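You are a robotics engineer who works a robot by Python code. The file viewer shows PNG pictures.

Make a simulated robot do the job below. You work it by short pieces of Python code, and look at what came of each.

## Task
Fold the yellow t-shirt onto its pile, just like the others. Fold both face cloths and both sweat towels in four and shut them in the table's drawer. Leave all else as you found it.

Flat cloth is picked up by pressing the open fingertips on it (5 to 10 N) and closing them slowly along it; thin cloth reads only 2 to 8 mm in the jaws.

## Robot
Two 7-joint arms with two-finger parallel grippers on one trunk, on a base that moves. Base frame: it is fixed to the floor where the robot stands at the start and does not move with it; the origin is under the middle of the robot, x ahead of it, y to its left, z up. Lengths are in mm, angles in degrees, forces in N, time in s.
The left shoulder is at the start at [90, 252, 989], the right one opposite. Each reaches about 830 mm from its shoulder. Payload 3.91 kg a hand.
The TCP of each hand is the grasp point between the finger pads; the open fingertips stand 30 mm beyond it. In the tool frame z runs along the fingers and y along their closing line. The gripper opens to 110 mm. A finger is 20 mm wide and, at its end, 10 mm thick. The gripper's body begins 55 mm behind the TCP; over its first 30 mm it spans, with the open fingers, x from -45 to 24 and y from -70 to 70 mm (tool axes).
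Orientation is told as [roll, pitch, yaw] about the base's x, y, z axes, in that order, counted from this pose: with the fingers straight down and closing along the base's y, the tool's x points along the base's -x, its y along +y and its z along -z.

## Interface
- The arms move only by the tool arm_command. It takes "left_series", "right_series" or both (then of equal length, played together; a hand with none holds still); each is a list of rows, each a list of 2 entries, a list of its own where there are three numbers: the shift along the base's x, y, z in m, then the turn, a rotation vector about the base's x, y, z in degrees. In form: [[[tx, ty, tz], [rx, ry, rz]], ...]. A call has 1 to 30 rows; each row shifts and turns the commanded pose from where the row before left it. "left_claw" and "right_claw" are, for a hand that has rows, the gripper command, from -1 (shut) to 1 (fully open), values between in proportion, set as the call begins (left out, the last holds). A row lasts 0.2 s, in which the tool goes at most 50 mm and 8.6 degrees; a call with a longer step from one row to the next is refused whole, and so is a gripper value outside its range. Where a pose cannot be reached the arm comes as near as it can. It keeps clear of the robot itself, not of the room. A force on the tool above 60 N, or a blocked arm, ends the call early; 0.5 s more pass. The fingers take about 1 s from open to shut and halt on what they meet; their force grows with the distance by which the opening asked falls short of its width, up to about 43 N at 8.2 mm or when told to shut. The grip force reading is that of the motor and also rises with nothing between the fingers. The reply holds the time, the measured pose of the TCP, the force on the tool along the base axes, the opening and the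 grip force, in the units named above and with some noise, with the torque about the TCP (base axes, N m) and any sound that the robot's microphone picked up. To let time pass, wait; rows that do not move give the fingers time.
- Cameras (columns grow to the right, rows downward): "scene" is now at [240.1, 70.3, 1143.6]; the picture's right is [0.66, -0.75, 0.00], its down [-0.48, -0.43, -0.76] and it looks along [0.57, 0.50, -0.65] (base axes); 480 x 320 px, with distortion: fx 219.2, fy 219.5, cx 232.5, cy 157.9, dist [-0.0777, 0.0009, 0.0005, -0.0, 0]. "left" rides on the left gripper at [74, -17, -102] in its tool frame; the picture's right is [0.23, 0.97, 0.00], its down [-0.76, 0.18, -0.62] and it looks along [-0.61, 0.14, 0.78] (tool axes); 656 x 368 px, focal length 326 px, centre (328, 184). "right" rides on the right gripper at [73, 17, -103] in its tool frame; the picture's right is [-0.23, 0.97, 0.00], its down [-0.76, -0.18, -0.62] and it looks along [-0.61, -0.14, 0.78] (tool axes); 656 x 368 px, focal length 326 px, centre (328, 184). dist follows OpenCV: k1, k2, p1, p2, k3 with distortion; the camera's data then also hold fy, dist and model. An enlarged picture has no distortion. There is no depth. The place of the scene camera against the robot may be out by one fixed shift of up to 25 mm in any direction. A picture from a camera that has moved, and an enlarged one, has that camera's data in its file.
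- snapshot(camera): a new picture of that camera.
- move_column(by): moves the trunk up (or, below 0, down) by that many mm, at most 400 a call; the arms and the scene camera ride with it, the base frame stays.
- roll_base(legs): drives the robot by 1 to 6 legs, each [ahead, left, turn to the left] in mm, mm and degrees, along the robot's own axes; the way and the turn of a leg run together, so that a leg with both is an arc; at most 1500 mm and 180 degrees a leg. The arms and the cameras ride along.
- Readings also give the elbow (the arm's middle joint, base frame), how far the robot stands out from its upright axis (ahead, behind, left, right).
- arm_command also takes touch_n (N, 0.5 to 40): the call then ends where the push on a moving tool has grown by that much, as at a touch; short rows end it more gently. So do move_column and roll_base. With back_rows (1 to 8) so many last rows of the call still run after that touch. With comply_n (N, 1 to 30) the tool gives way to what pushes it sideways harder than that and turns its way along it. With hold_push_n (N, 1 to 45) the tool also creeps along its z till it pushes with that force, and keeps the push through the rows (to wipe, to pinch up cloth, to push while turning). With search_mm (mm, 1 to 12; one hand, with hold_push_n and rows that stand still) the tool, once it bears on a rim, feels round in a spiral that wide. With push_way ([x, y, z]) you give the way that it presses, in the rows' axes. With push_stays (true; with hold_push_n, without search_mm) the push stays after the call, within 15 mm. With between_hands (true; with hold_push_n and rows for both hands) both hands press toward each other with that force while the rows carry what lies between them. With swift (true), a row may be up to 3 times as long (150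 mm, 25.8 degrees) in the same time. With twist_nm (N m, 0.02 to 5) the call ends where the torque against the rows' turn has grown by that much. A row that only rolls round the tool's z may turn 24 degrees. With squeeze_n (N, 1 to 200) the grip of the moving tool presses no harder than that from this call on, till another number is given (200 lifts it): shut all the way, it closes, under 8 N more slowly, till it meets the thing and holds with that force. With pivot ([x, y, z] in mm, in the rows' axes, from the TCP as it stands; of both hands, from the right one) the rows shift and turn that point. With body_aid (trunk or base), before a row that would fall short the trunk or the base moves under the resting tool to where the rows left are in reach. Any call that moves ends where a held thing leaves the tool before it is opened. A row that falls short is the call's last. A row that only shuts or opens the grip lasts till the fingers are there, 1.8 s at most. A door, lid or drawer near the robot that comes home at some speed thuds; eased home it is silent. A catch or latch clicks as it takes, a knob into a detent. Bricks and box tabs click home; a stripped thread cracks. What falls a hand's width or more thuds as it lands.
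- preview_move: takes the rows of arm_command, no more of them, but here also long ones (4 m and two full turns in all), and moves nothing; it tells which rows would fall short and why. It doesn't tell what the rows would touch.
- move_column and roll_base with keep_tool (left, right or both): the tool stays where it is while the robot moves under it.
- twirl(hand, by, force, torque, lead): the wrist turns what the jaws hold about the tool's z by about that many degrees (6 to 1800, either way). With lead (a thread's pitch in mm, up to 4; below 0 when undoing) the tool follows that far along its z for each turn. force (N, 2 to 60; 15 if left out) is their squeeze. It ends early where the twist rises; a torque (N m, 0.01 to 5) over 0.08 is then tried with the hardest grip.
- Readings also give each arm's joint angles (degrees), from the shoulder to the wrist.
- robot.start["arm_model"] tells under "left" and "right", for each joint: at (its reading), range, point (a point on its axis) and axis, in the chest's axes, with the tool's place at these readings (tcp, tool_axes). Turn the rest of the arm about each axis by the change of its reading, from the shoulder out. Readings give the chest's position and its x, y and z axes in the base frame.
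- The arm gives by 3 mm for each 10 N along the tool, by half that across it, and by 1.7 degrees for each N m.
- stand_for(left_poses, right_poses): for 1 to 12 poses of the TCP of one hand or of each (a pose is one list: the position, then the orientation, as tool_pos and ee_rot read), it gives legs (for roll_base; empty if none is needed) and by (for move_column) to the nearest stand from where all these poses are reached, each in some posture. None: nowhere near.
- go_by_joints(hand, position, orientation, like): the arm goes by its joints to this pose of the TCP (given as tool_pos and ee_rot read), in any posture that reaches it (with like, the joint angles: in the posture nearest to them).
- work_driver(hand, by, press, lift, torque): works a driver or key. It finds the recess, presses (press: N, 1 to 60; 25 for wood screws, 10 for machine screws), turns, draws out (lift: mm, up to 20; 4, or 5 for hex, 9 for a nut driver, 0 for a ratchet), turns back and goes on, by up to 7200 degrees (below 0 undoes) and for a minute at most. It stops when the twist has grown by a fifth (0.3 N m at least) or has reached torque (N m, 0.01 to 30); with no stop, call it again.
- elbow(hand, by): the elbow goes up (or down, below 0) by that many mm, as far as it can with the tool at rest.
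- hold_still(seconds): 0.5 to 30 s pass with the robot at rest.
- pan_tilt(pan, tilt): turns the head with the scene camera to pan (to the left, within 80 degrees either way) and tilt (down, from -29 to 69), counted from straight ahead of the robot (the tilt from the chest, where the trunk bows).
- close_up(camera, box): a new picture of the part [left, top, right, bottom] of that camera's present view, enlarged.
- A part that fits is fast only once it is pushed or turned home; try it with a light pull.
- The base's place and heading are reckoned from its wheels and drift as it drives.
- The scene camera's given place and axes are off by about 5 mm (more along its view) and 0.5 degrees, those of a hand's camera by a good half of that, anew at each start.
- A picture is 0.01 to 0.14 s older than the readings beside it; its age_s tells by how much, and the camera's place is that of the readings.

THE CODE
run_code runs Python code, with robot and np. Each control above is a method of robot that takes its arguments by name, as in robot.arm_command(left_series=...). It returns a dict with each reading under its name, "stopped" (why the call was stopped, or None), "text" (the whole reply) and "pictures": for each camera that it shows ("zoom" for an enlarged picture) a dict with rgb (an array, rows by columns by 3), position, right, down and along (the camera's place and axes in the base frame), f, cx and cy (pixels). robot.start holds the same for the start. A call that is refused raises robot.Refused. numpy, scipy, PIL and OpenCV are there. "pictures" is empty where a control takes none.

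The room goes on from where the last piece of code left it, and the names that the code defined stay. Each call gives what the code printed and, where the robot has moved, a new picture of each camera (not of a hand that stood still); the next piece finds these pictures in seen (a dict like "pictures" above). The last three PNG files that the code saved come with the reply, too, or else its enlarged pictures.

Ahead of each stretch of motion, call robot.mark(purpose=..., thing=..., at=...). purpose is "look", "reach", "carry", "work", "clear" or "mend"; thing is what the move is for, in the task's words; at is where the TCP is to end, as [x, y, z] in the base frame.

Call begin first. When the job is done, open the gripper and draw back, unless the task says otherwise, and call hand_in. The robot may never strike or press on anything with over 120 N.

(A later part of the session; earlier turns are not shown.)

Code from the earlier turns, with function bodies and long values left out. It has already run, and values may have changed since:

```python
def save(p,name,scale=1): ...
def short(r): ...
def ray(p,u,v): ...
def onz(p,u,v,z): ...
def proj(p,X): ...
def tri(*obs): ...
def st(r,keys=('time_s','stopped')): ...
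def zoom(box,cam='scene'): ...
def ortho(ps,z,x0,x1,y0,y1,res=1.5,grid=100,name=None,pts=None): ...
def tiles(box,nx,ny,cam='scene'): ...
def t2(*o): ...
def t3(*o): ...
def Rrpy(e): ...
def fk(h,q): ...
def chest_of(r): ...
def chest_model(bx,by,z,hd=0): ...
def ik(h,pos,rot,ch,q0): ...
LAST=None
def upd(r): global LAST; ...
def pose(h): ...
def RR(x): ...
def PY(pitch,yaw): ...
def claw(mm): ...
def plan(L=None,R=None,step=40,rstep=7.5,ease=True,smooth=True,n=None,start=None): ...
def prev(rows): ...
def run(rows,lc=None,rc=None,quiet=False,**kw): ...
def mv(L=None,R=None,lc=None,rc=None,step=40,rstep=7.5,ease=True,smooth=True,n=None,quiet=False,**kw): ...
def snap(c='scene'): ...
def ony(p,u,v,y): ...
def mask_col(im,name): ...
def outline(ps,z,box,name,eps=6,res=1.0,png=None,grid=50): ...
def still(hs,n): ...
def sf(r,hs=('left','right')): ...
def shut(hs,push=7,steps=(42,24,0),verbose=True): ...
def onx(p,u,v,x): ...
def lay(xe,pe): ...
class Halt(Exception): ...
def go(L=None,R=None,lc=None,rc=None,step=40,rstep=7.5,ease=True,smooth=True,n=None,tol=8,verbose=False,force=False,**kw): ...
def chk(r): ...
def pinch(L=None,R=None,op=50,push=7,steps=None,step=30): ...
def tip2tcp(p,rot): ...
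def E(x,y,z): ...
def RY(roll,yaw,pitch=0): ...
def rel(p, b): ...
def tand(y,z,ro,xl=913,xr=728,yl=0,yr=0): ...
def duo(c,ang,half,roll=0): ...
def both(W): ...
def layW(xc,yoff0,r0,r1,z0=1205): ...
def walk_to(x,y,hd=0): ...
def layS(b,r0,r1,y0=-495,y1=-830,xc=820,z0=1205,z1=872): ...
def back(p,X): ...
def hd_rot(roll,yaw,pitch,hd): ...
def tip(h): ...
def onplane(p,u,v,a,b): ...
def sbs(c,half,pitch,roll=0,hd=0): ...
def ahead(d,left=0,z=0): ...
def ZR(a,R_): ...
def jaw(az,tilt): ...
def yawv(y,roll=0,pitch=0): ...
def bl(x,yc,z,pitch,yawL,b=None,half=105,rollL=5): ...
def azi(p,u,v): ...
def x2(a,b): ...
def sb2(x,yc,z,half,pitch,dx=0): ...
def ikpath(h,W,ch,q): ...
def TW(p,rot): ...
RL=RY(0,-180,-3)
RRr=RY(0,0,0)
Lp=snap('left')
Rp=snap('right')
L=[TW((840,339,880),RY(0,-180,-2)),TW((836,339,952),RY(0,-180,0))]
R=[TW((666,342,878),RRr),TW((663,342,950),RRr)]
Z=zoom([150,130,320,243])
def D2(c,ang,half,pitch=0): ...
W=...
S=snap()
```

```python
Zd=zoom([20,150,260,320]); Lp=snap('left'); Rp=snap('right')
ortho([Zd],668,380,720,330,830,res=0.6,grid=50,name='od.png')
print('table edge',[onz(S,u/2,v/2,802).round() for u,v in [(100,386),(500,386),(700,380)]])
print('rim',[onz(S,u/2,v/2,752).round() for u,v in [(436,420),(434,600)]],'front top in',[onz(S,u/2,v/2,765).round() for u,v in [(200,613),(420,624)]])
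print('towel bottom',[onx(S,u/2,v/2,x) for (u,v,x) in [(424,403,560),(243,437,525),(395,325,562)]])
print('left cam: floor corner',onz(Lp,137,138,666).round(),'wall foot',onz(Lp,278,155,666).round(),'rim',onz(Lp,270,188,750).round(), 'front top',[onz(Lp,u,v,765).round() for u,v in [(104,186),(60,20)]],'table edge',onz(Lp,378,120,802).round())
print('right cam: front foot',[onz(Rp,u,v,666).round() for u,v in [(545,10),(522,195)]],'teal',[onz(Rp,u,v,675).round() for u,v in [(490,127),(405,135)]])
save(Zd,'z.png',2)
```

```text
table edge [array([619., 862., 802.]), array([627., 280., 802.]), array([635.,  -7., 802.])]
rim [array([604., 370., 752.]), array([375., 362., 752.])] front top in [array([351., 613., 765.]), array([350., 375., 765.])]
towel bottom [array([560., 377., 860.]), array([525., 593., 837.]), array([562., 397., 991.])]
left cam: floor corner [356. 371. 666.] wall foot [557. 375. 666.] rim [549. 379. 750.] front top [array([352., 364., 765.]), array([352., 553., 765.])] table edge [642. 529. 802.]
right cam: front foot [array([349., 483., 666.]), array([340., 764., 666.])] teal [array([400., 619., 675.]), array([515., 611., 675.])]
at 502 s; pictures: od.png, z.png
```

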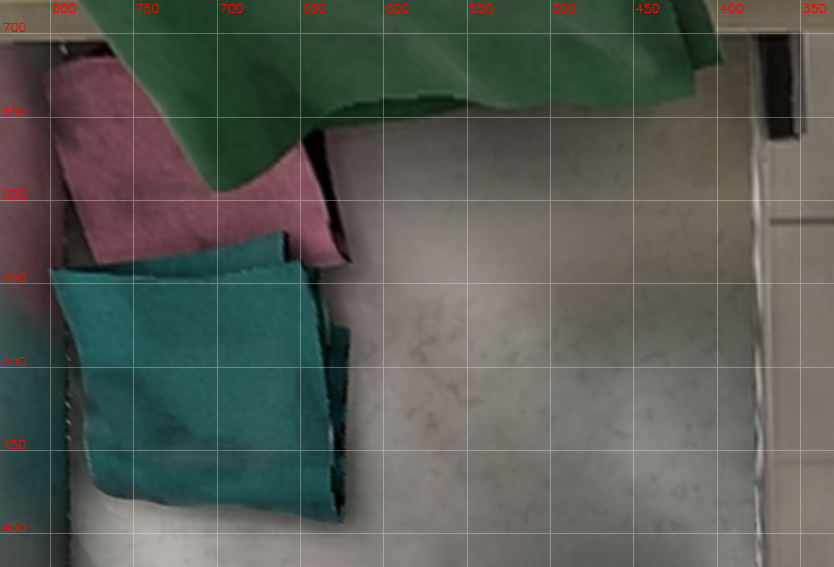

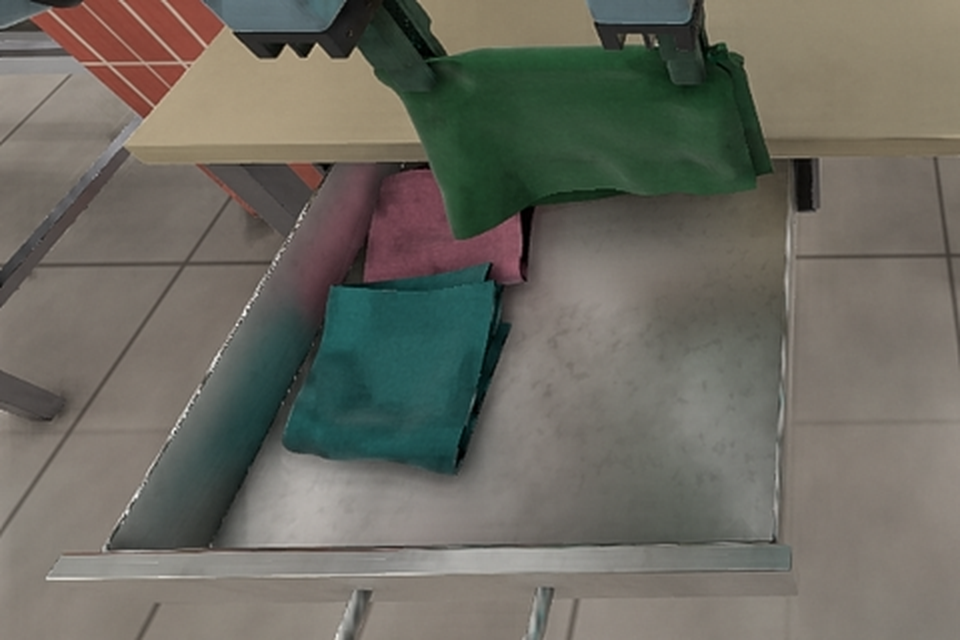

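```python
def S2(x,z,pitch,yl=597,yr=430,dxr=-4,dzr=-1):
    return TW((x,yl,z),RY(0,-90,pitch)),TW((x+dxr,yr,z+dzr),RY(0,90,pitch))
W=[S2(560,900,-20),S2(566,855,-40),S2(588,822,-52)]
go(**both(W),step=25,rstep=7)
Z=zoom([60,160,260,293]); save(Z,'z.png',2)
```

```text
t=504.5 stop=None l: p=[563.3, 596.0, 840.1] F=[-2.4, -1.4, 1.2] o=7.9 gf=27.7 | r: p=[559.9, 430.0, 839.6] F=[0.1, 2.2, -1.6] o=8.1 gf=35.1
at 505 s; pictures: scene, right, left, z.png
```

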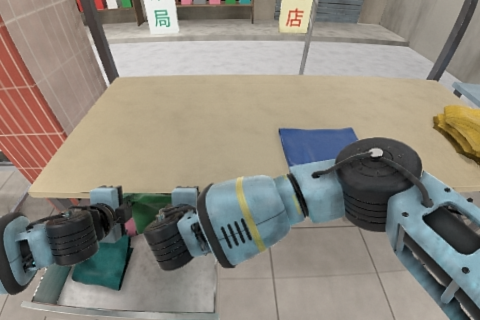

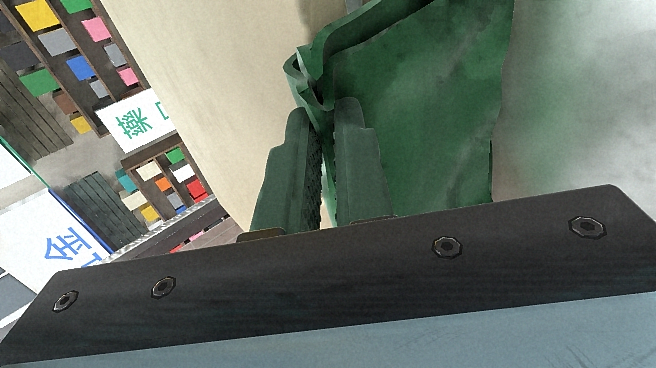

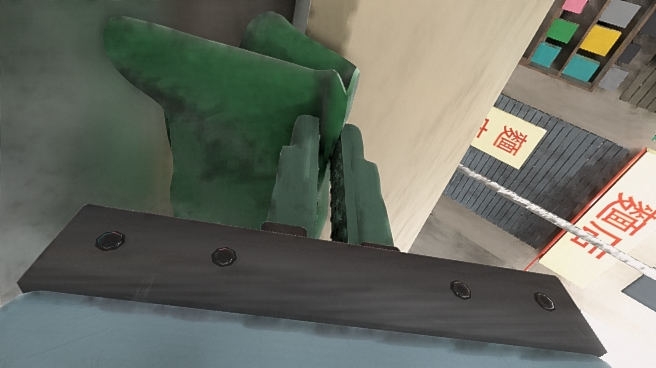

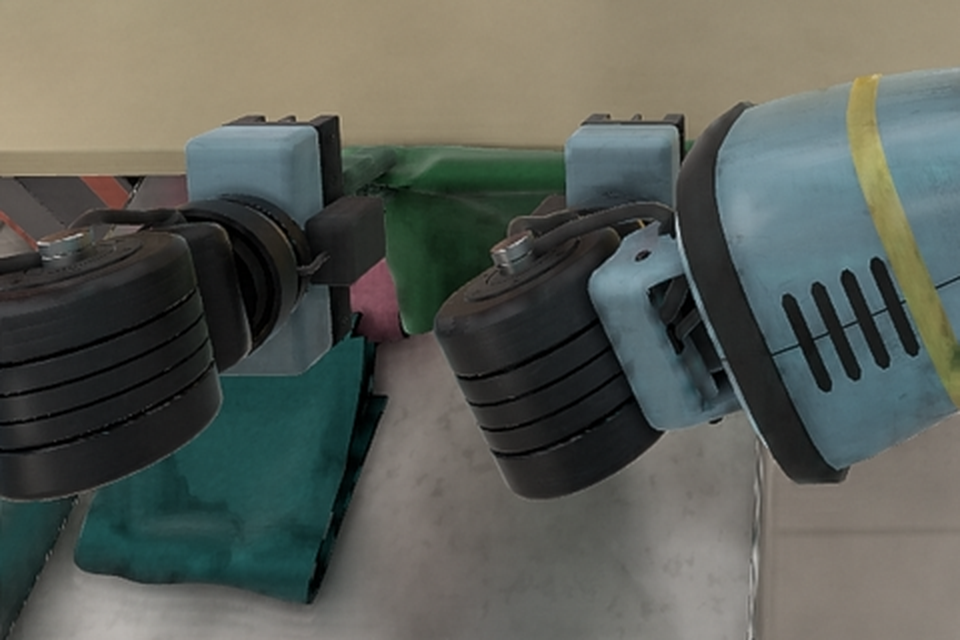

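```python
W=[S2(584,797,-52),S2(548,779,-49),S2(520,750,-37),S2(492,715,-22),S2(466,689,-11),S2(452,683,-7)]
go(**both(W),step=14,rstep=6)
Z=zoom([60,180,260,313]); save(Z,'z.png',2)
```

```text
t=509.6 stop=None l: p=[449.1, 597.1, 713.9] F=[0.2, -1.3, 1.0] o=7.6 gf=26.7 | r: p=[443.5, 430.6, 711.7] F=[0.8, 1.1, 0.2] o=7.4 gf=33.0
at 510 s; pictures: scene, right, left, z.png
```

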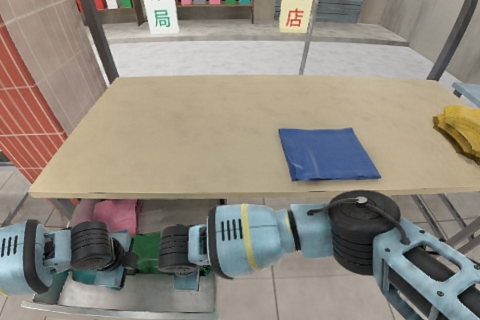

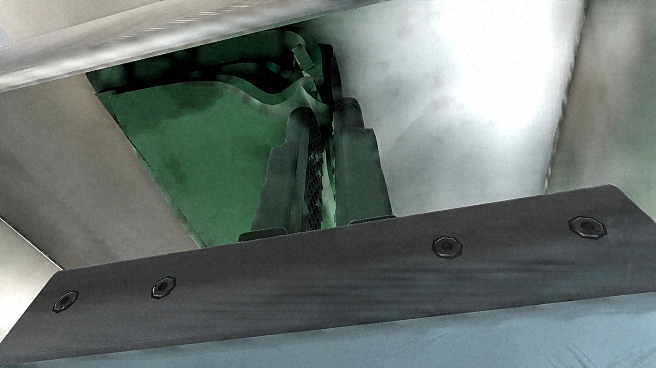

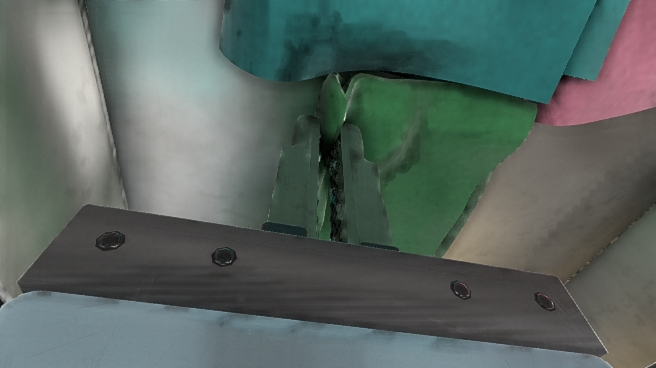

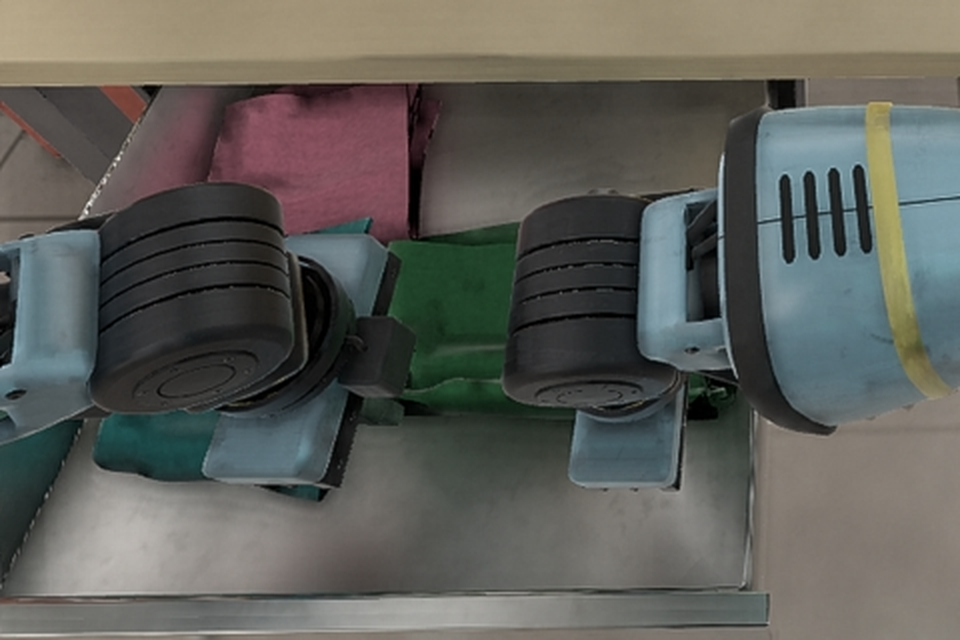

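```python
Lp=snap('left'); Rp=snap('right')
Zr=zoom([60,0,380,200],'right'); save(Zr,'zr.png',1.5)
Zl=zoom([300,40,620,260],'left'); save(Zl,'zl.png',1.5)
for z in (670,678,686):
    print(z,'R',[onz(Rp,u,v,z).round() for u,v in [(97,95),(85,72),(200,247),(330,45),(280,30)]],'L',[onz(Lp,u,v,z).round() for u,v in [(536,104),(438,255),(490,175),(350,75),(545,124),(548,102)]])
print('rim',[onz(Rp,u,v,750).round() for u,v in [(10,88),(200,40),(370,5)]])
ortho([Lp,Rp],680,400,640,350,680,res=0.4,grid=50,name='o.png')
```

```text
670 R [array([564., 397., 670.]), array([562., 386., 670.]), array([567., 518., 670.]), array([440., 396., 670.]), array([459., 386., 670.])] L [array([562., 624., 670.]), array([565., 498., 670.]), array([563., 576., 670.]), array([460., 621., 670.]), array([575., 614., 670.]), array([568., 626., 670.])]
678 R [array([556., 395., 678.]), array([554., 384., 678.]), array([558., 509., 678.]), array([438., 394., 678.]), array([457., 384., 678.])] L [array([554., 627., 678.]), array([557., 507., 678.]), array([555., 581., 678.]), array([457., 624., 678.]), array([567., 617., 678.]), array([559., 629., 678.])]
686 R [array([547., 393., 686.]), array([545., 382., 686.]), array([550., 500., 686.]), array([437., 391., 686.]), array([454., 383., 686.])] L [array([546., 629., 686.]), array([549., 517., 686.]), array([547., 587., 686.]), array([455., 627., 686.]), array([558., 620., 686.]), array([551., 631., 686.])]
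rim [array([500., 370., 750.]), array([449., 369., 750.]), array([417., 369., 750.])]
at 510 s; pictures: zr.png, zl.png, o.png
```

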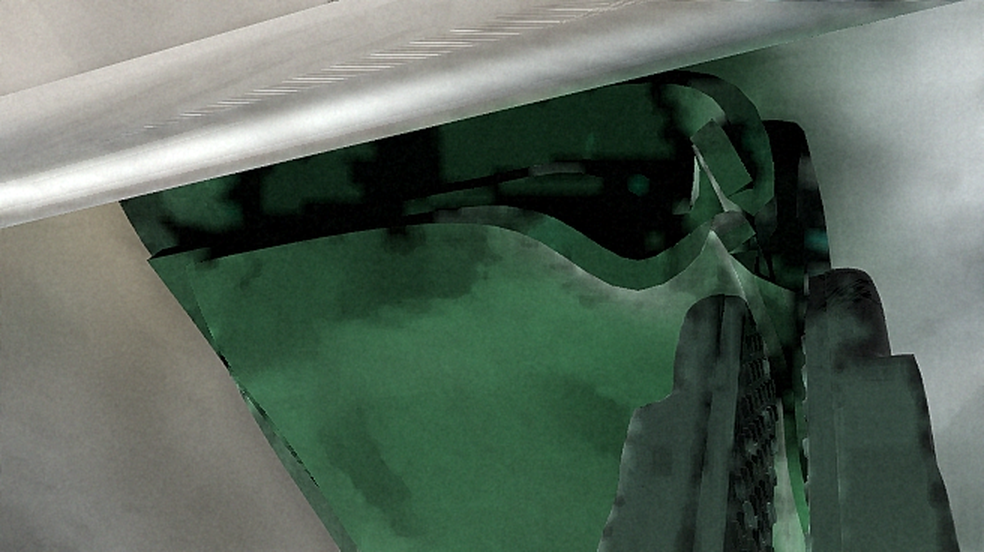

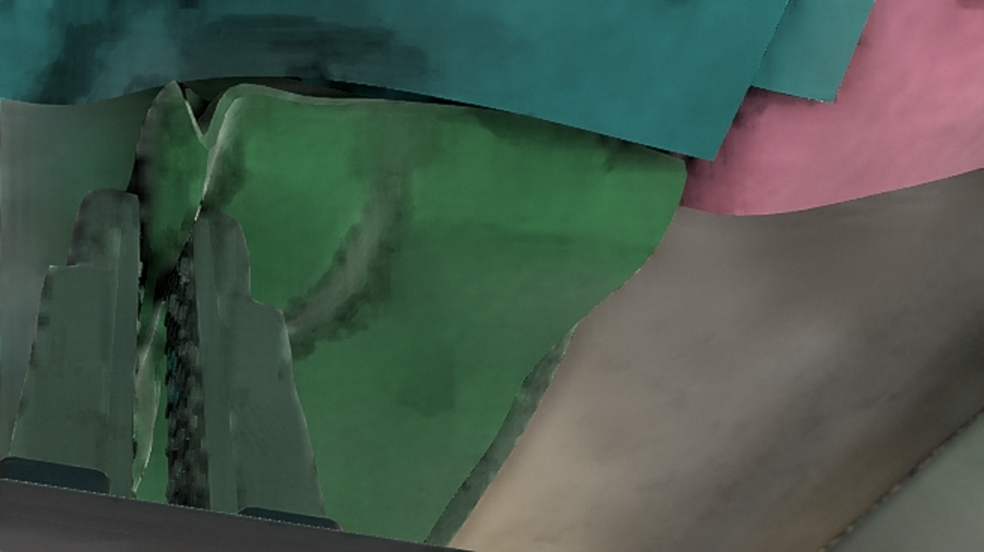

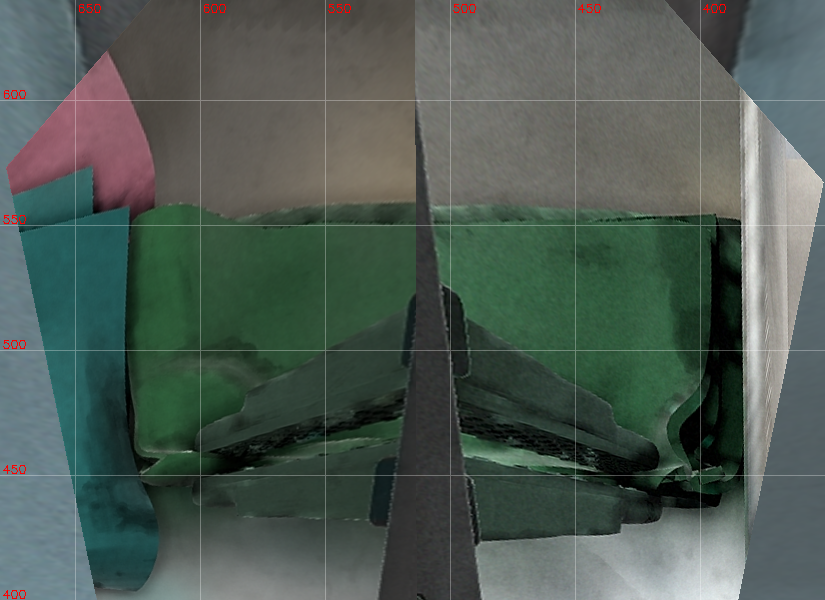

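```python
robot.mark(purpose='carry',thing='green sweat towel',at=[571,589,708])
W=[S2(452,684,-8,588,422),S2(480,684,-14,587,421),S2(520,684,-24,588,422)]
go(**both(W),step=10,rstep=5)
Lp=snap('left'); Rp=snap('right')
Z=zoom([60,180,260,313]); save(Z,'z.png',2)
```

```text
t=511.8 stop=None l: p=[508.2, 588.3, 710.9] F=[-1.3, -1.6, 1.0] o=7.6 gf=26.2 | r: p=[504.0, 421.5, 710.5] F=[0.1, 1.6, -0.2] o=7.2 gf=31.4
at 512 s; pictures: scene, right, left, z.png
```

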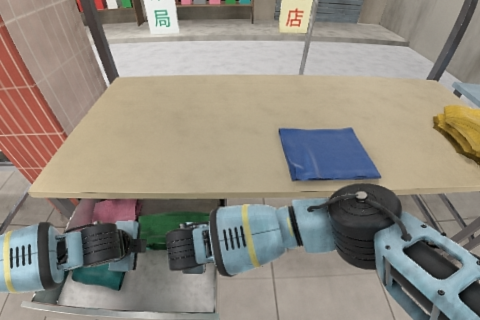

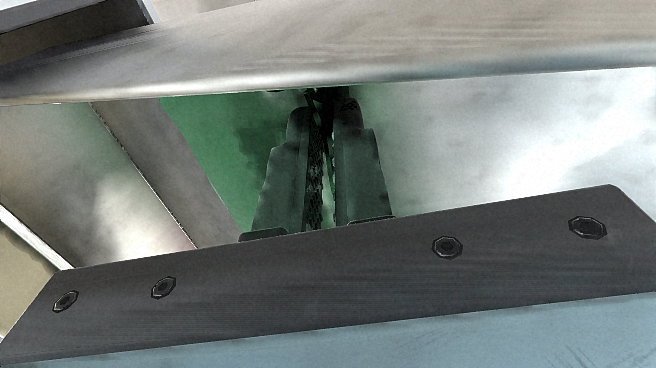

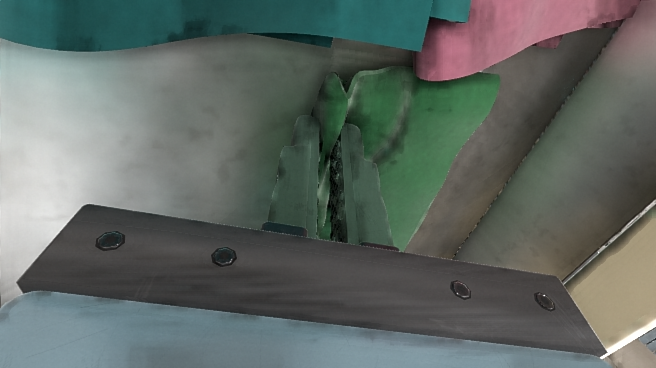

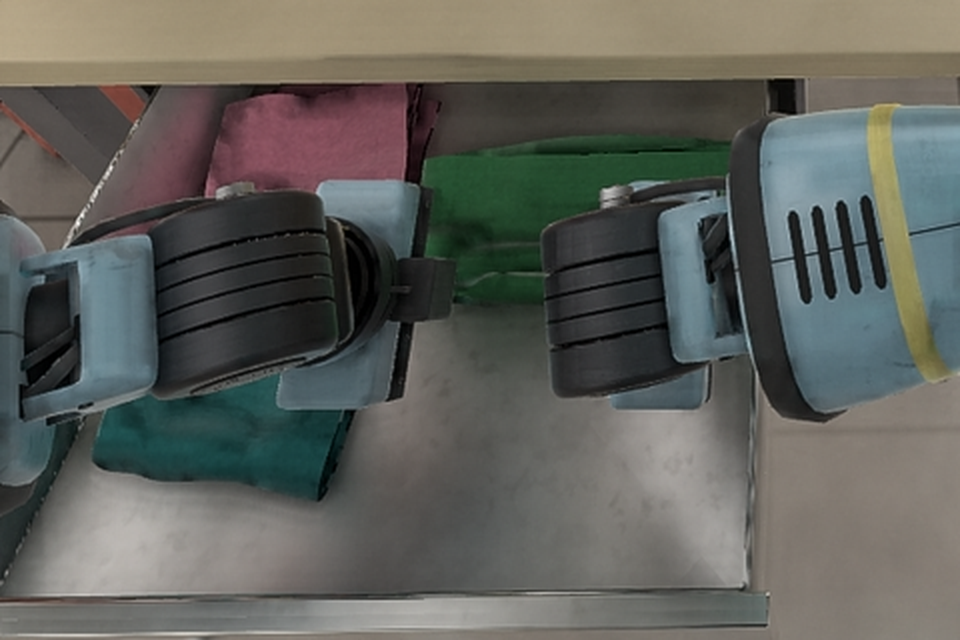

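```python
go(**both([S2(555,684,-30,589,423),S2(588,684,-34,590,424)]),step=10,rstep=5)
robot.mark(purpose='clear',thing='green sweat towel',at=[520,590,850])
go(**both([S2(586,692,-34,590,424)]),lc=32,rc=32,n=4)
go(**both([S2(560,730,-30,590,424),S2(540,800,-14,590,415),S2(540,850,-4,590,400)]),step=30)
Lp=snap('left'); Rp=snap('right'); save(Lp,'l.png',1.5); save(Rp,'r.png',1.5)
ortho([Lp,Rp],680,500,740,350,680,res=0.4,grid=50,name='o.png')
```

```text
t=514.0 stop=None l: p=[570.5, 590.2, 708.7] F=[-1.6, -1.4, 0.8] o=7.6 gf=26.1 | r: p=[566.9, 424.7, 707.9] F=[0.1, 1.7, -0.6] o=7.0 gf=30.8
t=515.2 stop=None l: p=[569.7, 590.7, 717.2] F=[-1.3, 0.4, 0.7] o=31.7 gf=0.1 | r: p=[566.2, 422.8, 715.6] F=[0.2, 0.2, -1.3] o=32.0 gf=0.0
t=517.1 stop=None l: p=[537.9, 589.8, 879.8] F=[-0.2, -0.3, 0.0] o=31.7 gf=0.2 | r: p=[533.5, 400.7, 879.6] F=[0.6, 0.3, -0.5] o=32.0 gf=0.0
at 517 s; pictures: scene, right, left, l.png, r.png, o.png
```

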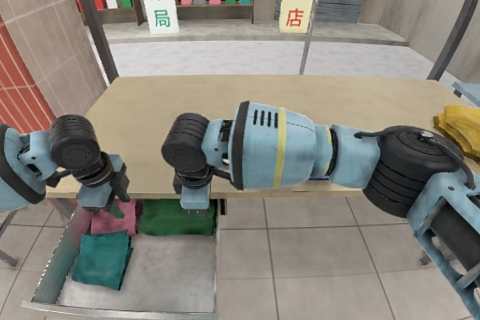

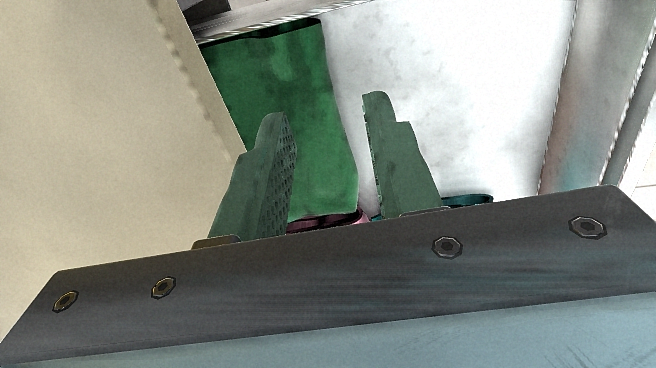

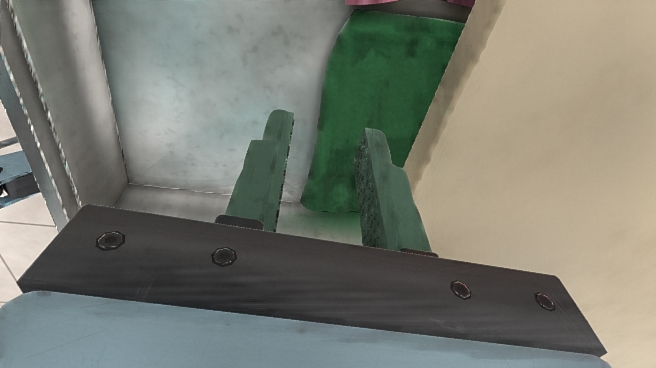

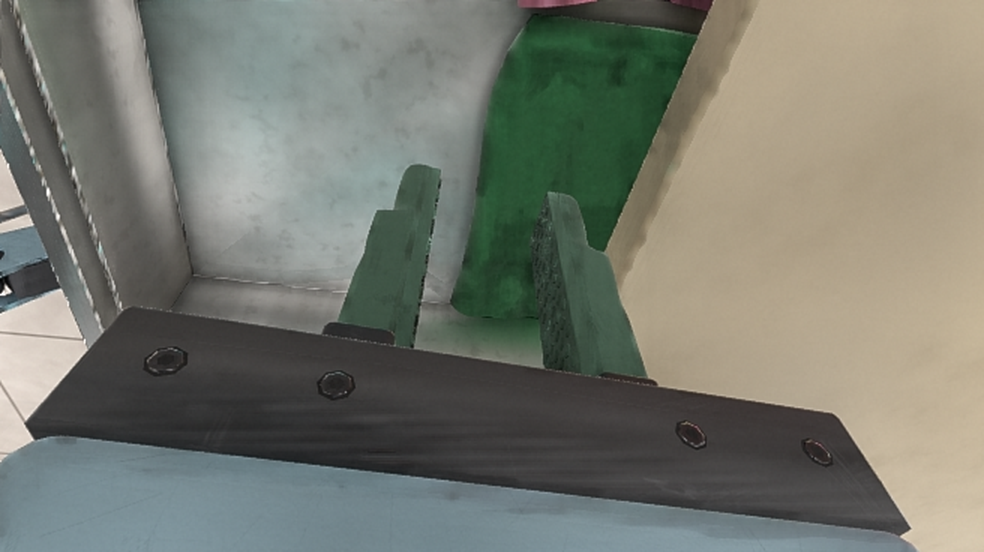

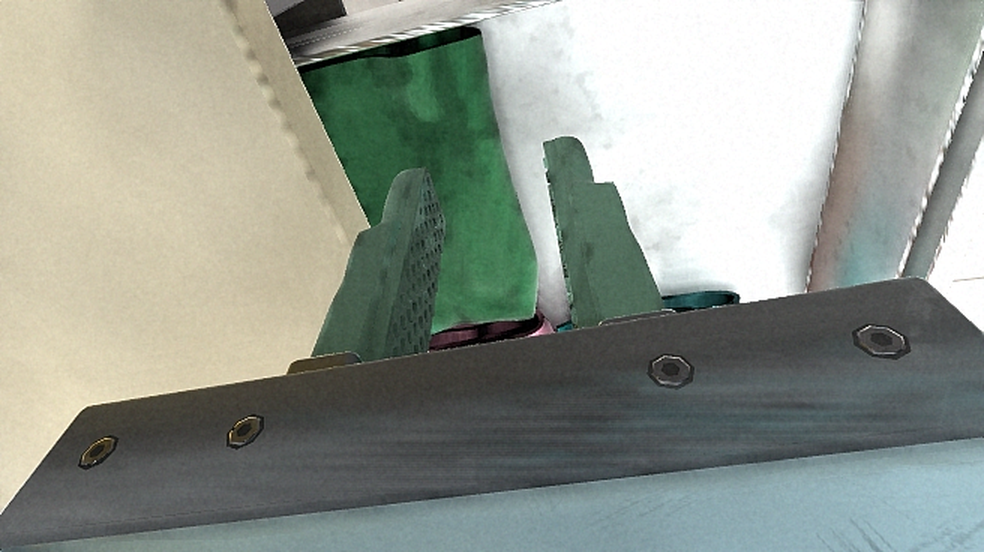

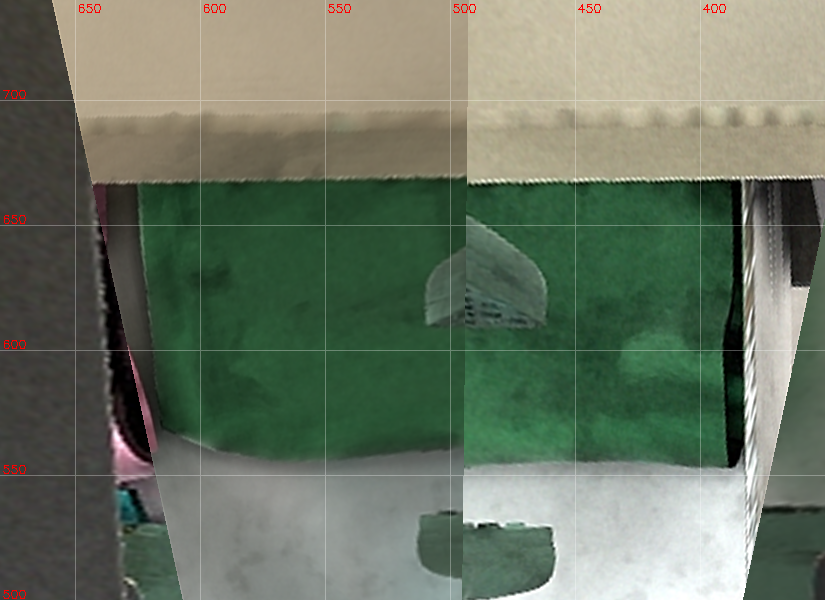

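```python
robot.mark(purpose='reach',thing='blue sweat towel',at=[876,5,838])
bx,by,_=LAST['robot x, y, heading']; dx,dy=256-bx,-5-by
L=[((610,520,900),RY(0,-125,0)),((660,400,903),RY(0,-162,-2)),TW((876-dx,5-dy,870),RL)]
R=[((515,372,895),RY(0,55,0)),((500,345,900),RY(0,18,0)),TW((698-dx,8-dy,870),RRr)]
go(L=L,R=R,lc=62,rc=62,step=45)
walk_to(256,-5,0)
Lp=snap('left'); Rp=snap('right')
ortho([Lp],806,640,940,-170,190,res=0.6,grid=50,name='ol.png'); ortho([Rp],806,640,940,-170,190,res=0.6,grid=50,name='or.png')
```

```text
t=520.3 stop=None l: p=[667.0, 337.5, 899.3] F=[-0.1, -0.1, 0.3] o=61.6 gf=0.2 | r: p=[490.3, 340.1, 899.7] F=[0.5, 0.3, 0.0] o=61.9 gf=0.0
t=523.9 stop=None
left: p=[876.0, -2.0, 900.0] rot=[-0.1, 3.1, 179.9] F=[-0.2, -0.3, 0.3] open=61.6 gf=0.1 j=[108.0, 2.0, -84.3, 55.0, 77.6, -87.9, -127.6] el=[656.1, 223.0, 1097.0]
right: p=[699.9, 1.4, 899.3] rot=[0.3, 0.0, -0.2] F=[0.2, 0.0, -0.4] open=61.9 gf=0.0 j=[103.0, 12.2, -84.1, 99.3, 77.7, -94.7, 86.2] el=[648.9, -303.9, 1069.1]
base=[264.0, -11.8, 0.3] chest=[307.3, -10.6, 1150.8] cx=[0.8967, 0.001, -0.4426] trav=[-405.0, 109.0] out=[700.0, 290.0, 310.0, 350.0] head=[0.0, 44.9]
stops so far: 2, the hardest at 77 N
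at 524 s; pictures: scene, right, left, ol.png, or.png
```

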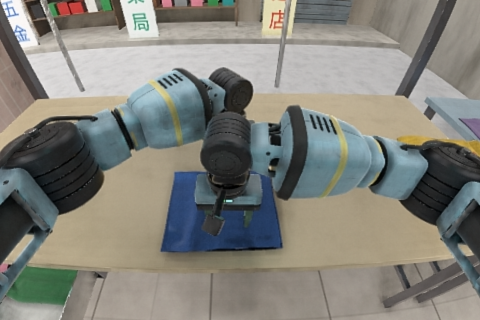

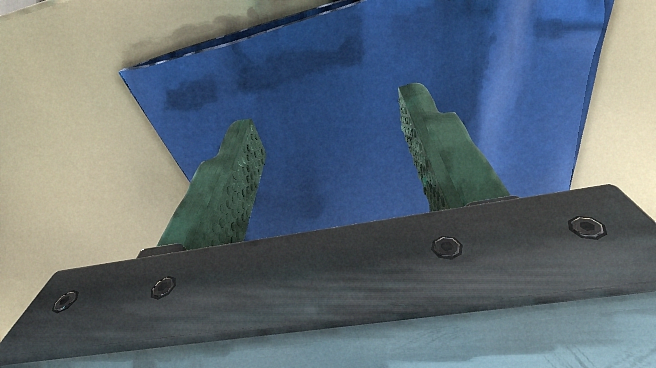

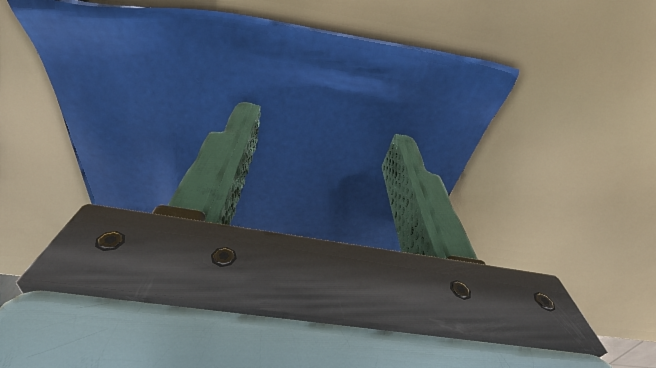

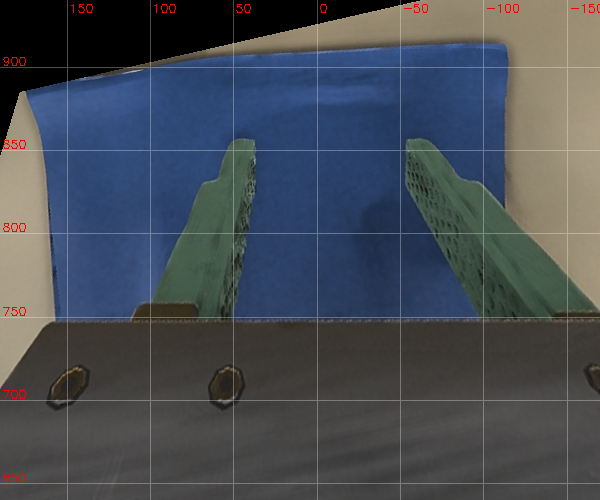

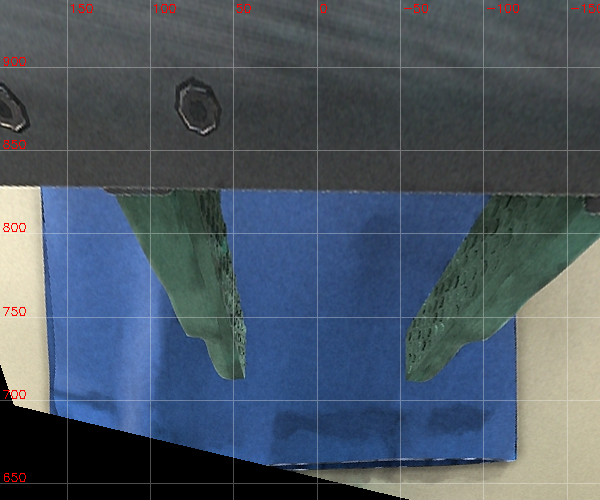

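```python
RL2=RY(0,-179,-3); RR2=RY(0,1,0)
pinch(L=[TW((878,16,816),RL2)],R=[TW((696,12,815),RR2)],op=62)
print(LAST['left_opening'],LAST['left_tool_pos'],LAST['right_opening'],LAST['right_tool_pos'])
robot.mark(purpose='work',thing='blue sweat towel',at=[872,16,985])
L=[TW((876,16,880),RY(0,-179,-2)),TW((872,16,954),RY(0,-179,0))]
R=[TW((695,12,878),RR2),TW((692,12,952),RR2)]
go(L=L,R=R,step=25)
Z=zoom([150,130,320,243]); save(Z,'z.png',2)
```

```text
t=525.5 stop=None l: p=[876.6, 15.1, 846.8] F=[0.0, -0.1, 0.1] o=61.6 gf=0.0 | r: p=[696.4, 11.9, 845.1] F=[0.5, 0.0, -0.1] o=61.9 gf=0.0
t=526.6 stop=None l: p=[876.6, 15.9, 838.4] F=[-0.1, -0.2, 5.3] o=61.6 gf=0.0 | r: p=[696.6, 11.8, 836.9] F=[1.0, -0.8, 5.7] o=61.9 gf=0.0
t=529.3 stop=None l: p=[876.7, 16.1, 838.2] F=[-1.0, 1.2, 6.3] o=8.8 gf=42.9 | r: p=[696.4, 13.0, 836.4] F=[1.1, 1.1, 7.2] o=10.4 gf=42.3
8.8 [876.7, 16.1, 838.2] 10.4 [696.4, 13.0, 836.4]
t=531.2 stop=None l: p=[872.9, 15.9, 980.6] F=[-1.9, -0.3, -0.2] o=7.7 gf=39.8 | r: p=[692.0, 10.4, 978.8] F=[1.9, 0.0, -0.9] o=10.3 gf=42.0
at 531 s; pictures: scene, right, left, z.png
```

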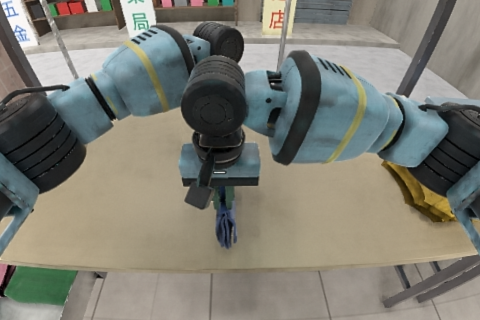

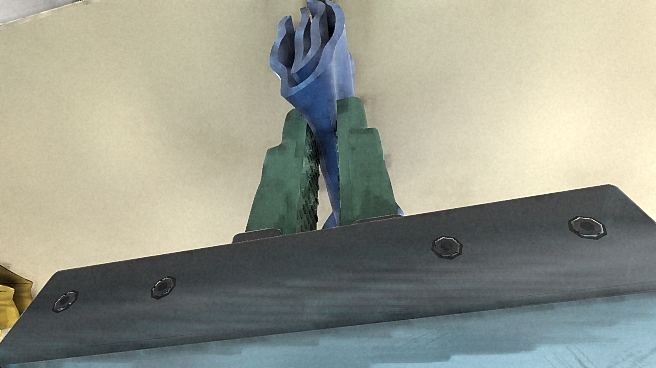

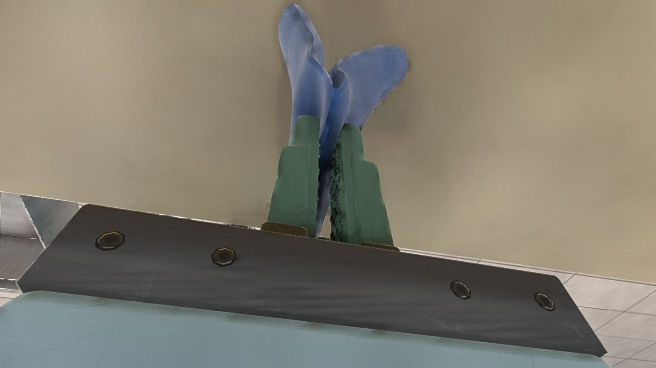

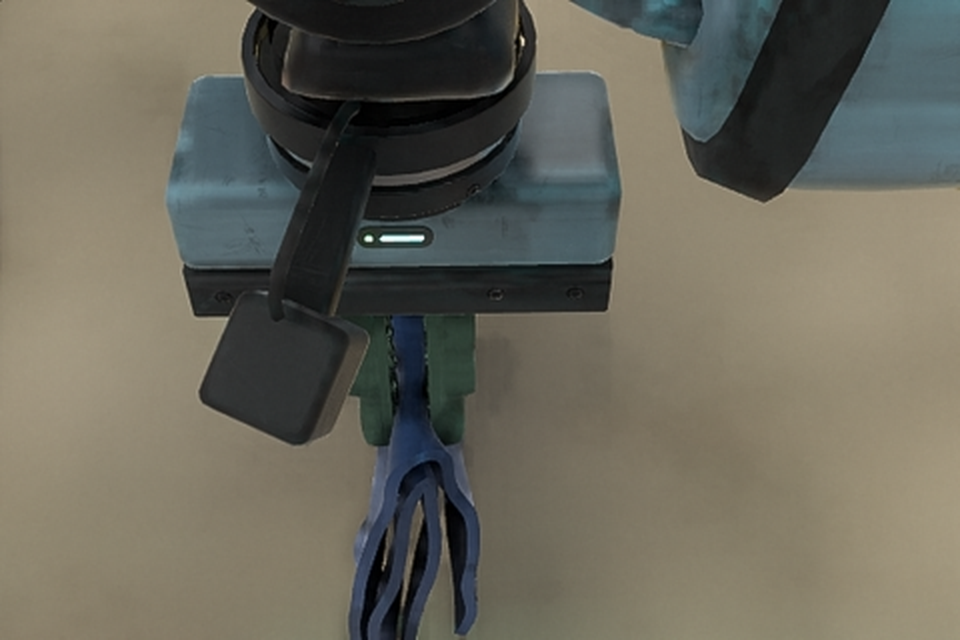

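```python
robot.mark(purpose='carry',thing='blue sweat towel',at=[555,594,985])
W=[D2((782,36,958),16,89),D2((780,68,960),35,88),D2((777,108,960),58,87),D2((773,146,960),78,86.3,-2),D2((770,170,958),90,86,-5)]
go(**both(W),step=30,rstep=7)
walk_to(54,324,0)
Zd=zoom([20,150,260,320]); Lp=snap('left'); Rp=snap('right'); S=snap()
ortho([Zd],668,380,720,330,830,res=0.6,grid=50,name='od.png'); save(Zd,'z.png',2)
```

```text
t=535.1 stop=None l: p=[766.7, 254.7, 987.4] F=[-0.1, -1.6, 0.1] o=7.6 gf=38.8 | r: p=[767.4, 84.5, 987.4] F=[0.6, 1.2, -0.8] o=7.9 gf=32.3
t=538.5 stop=None
left: p=[555.3, 591.0, 987.7] rot=[4.9, 0.0, -90.8] F=[-0.4, -1.7, 0.3] open=7.6 gf=38.5 j=[107.0, 51.6, -71.7, 107.6, 83.7, -99.3, -36.7] el=[342.0, 819.2, 1112.9]
right: p=[556.0, 420.0, 987.5] rot=[-5.0, 0.0, 89.9] F=[0.5, 1.8, -0.6] open=7.9 gf=32.3 j=[116.0, -4.5, -83.0, 73.1, 82.7, -95.5, -13.0] el=[445.1, 127.1, 1143.0]
base=[51.3, 321.5, 0.0] chest=[96.5, 324.2, 1150.0] cx=[0.8962, 0.0007, -0.4437] trav=[-404.0, 110.0] out=[560.0, 290.0, 570.0, 310.0] head=[0.0, 44.9]
stops so far: 2, the hardest at 77 N
at 539 s; pictures: scene, right, left, od.png, z.png
```

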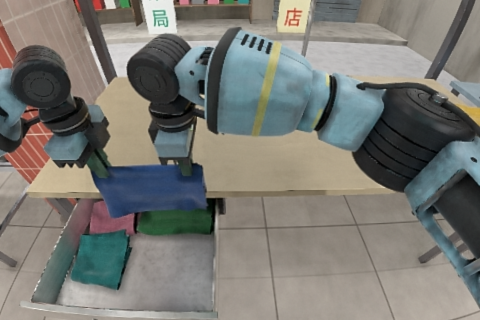

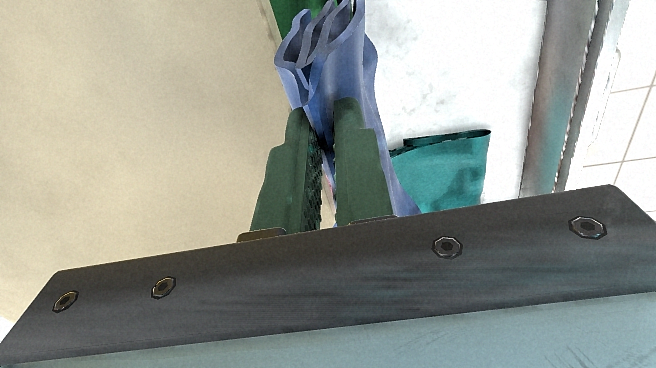

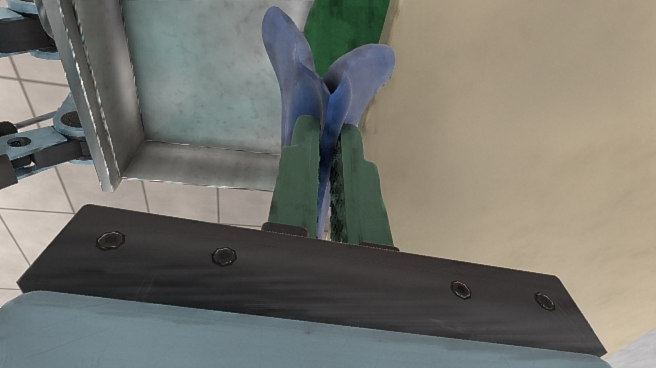

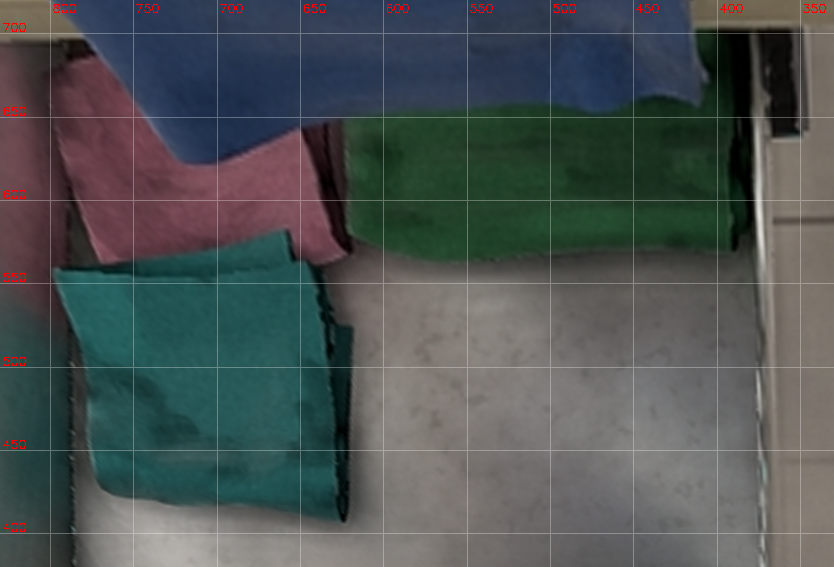

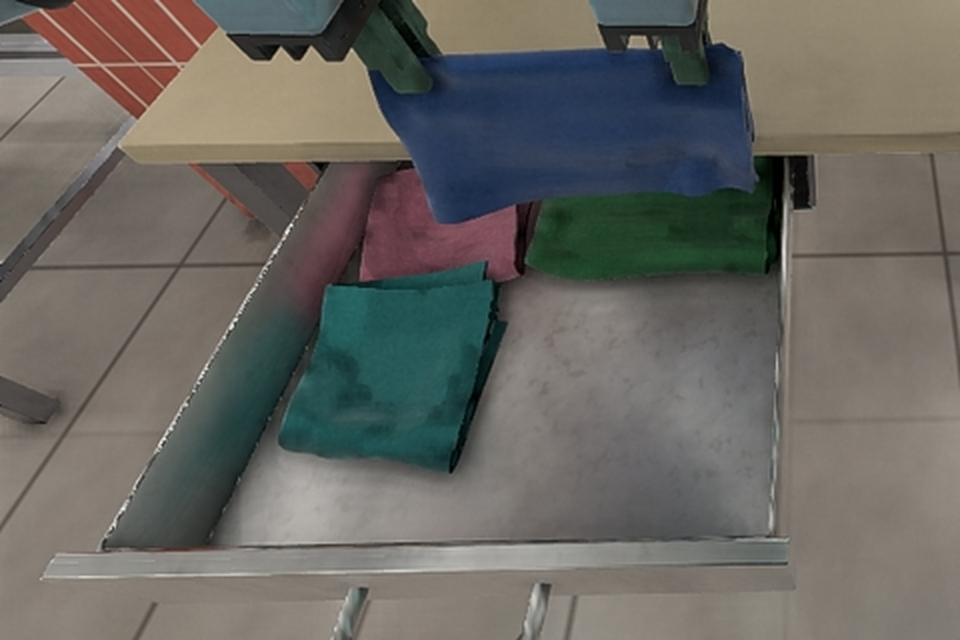

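```python
robot.mark(purpose='carry',thing='blue sweat towel',at=[443,591,713])
yl,yr=591,422
go(**both([S2(554,900,-20,yl,yr),S2(558,858,-38,yl,yr),S2(563,824,-48,yl,yr)]),step=25,rstep=7)
W=[S2(541,795,-45,yl,yr),S2(512,767,-36,yl,yr),S2(484,729,-20,yl,yr),S2(460,695,-9,yl,yr),S2(445,684,-4,yl,yr)]
go(**both(W),step=14,rstep=6)
Lp=snap('left'); Rp=snap('right')
Zr=zoom([60,0,380,200],'right'); save(Zr,'zr.png',1.5)
Zl=zoom([300,40,620,260],'left'); save(Zl,'zl.png',1.5)
ortho([Lp,Rp],680,400,640,350,680,res=0.4,grid=50,name='o.png')
```

```text
t=541.6 stop=None l: p=[542.0, 589.3, 843.5] F=[-2.2, -0.7, 0.8] o=7.4 gf=37.8 | r: p=[537.2, 421.2, 842.7] F=[0.3, 1.3, -2.0] o=7.7 gf=31.5
t=544.9 stop=None l: p=[442.1, 591.4, 714.6] F=[0.3, -0.7, 1.1] o=7.2 gf=37.9 | r: p=[438.9, 422.5, 713.2] F=[0.7, 0.9, 0.9] o=7.6 gf=30.4
at 545 s; pictures: scene, right, left, zr.png, zl.png, o.png
```

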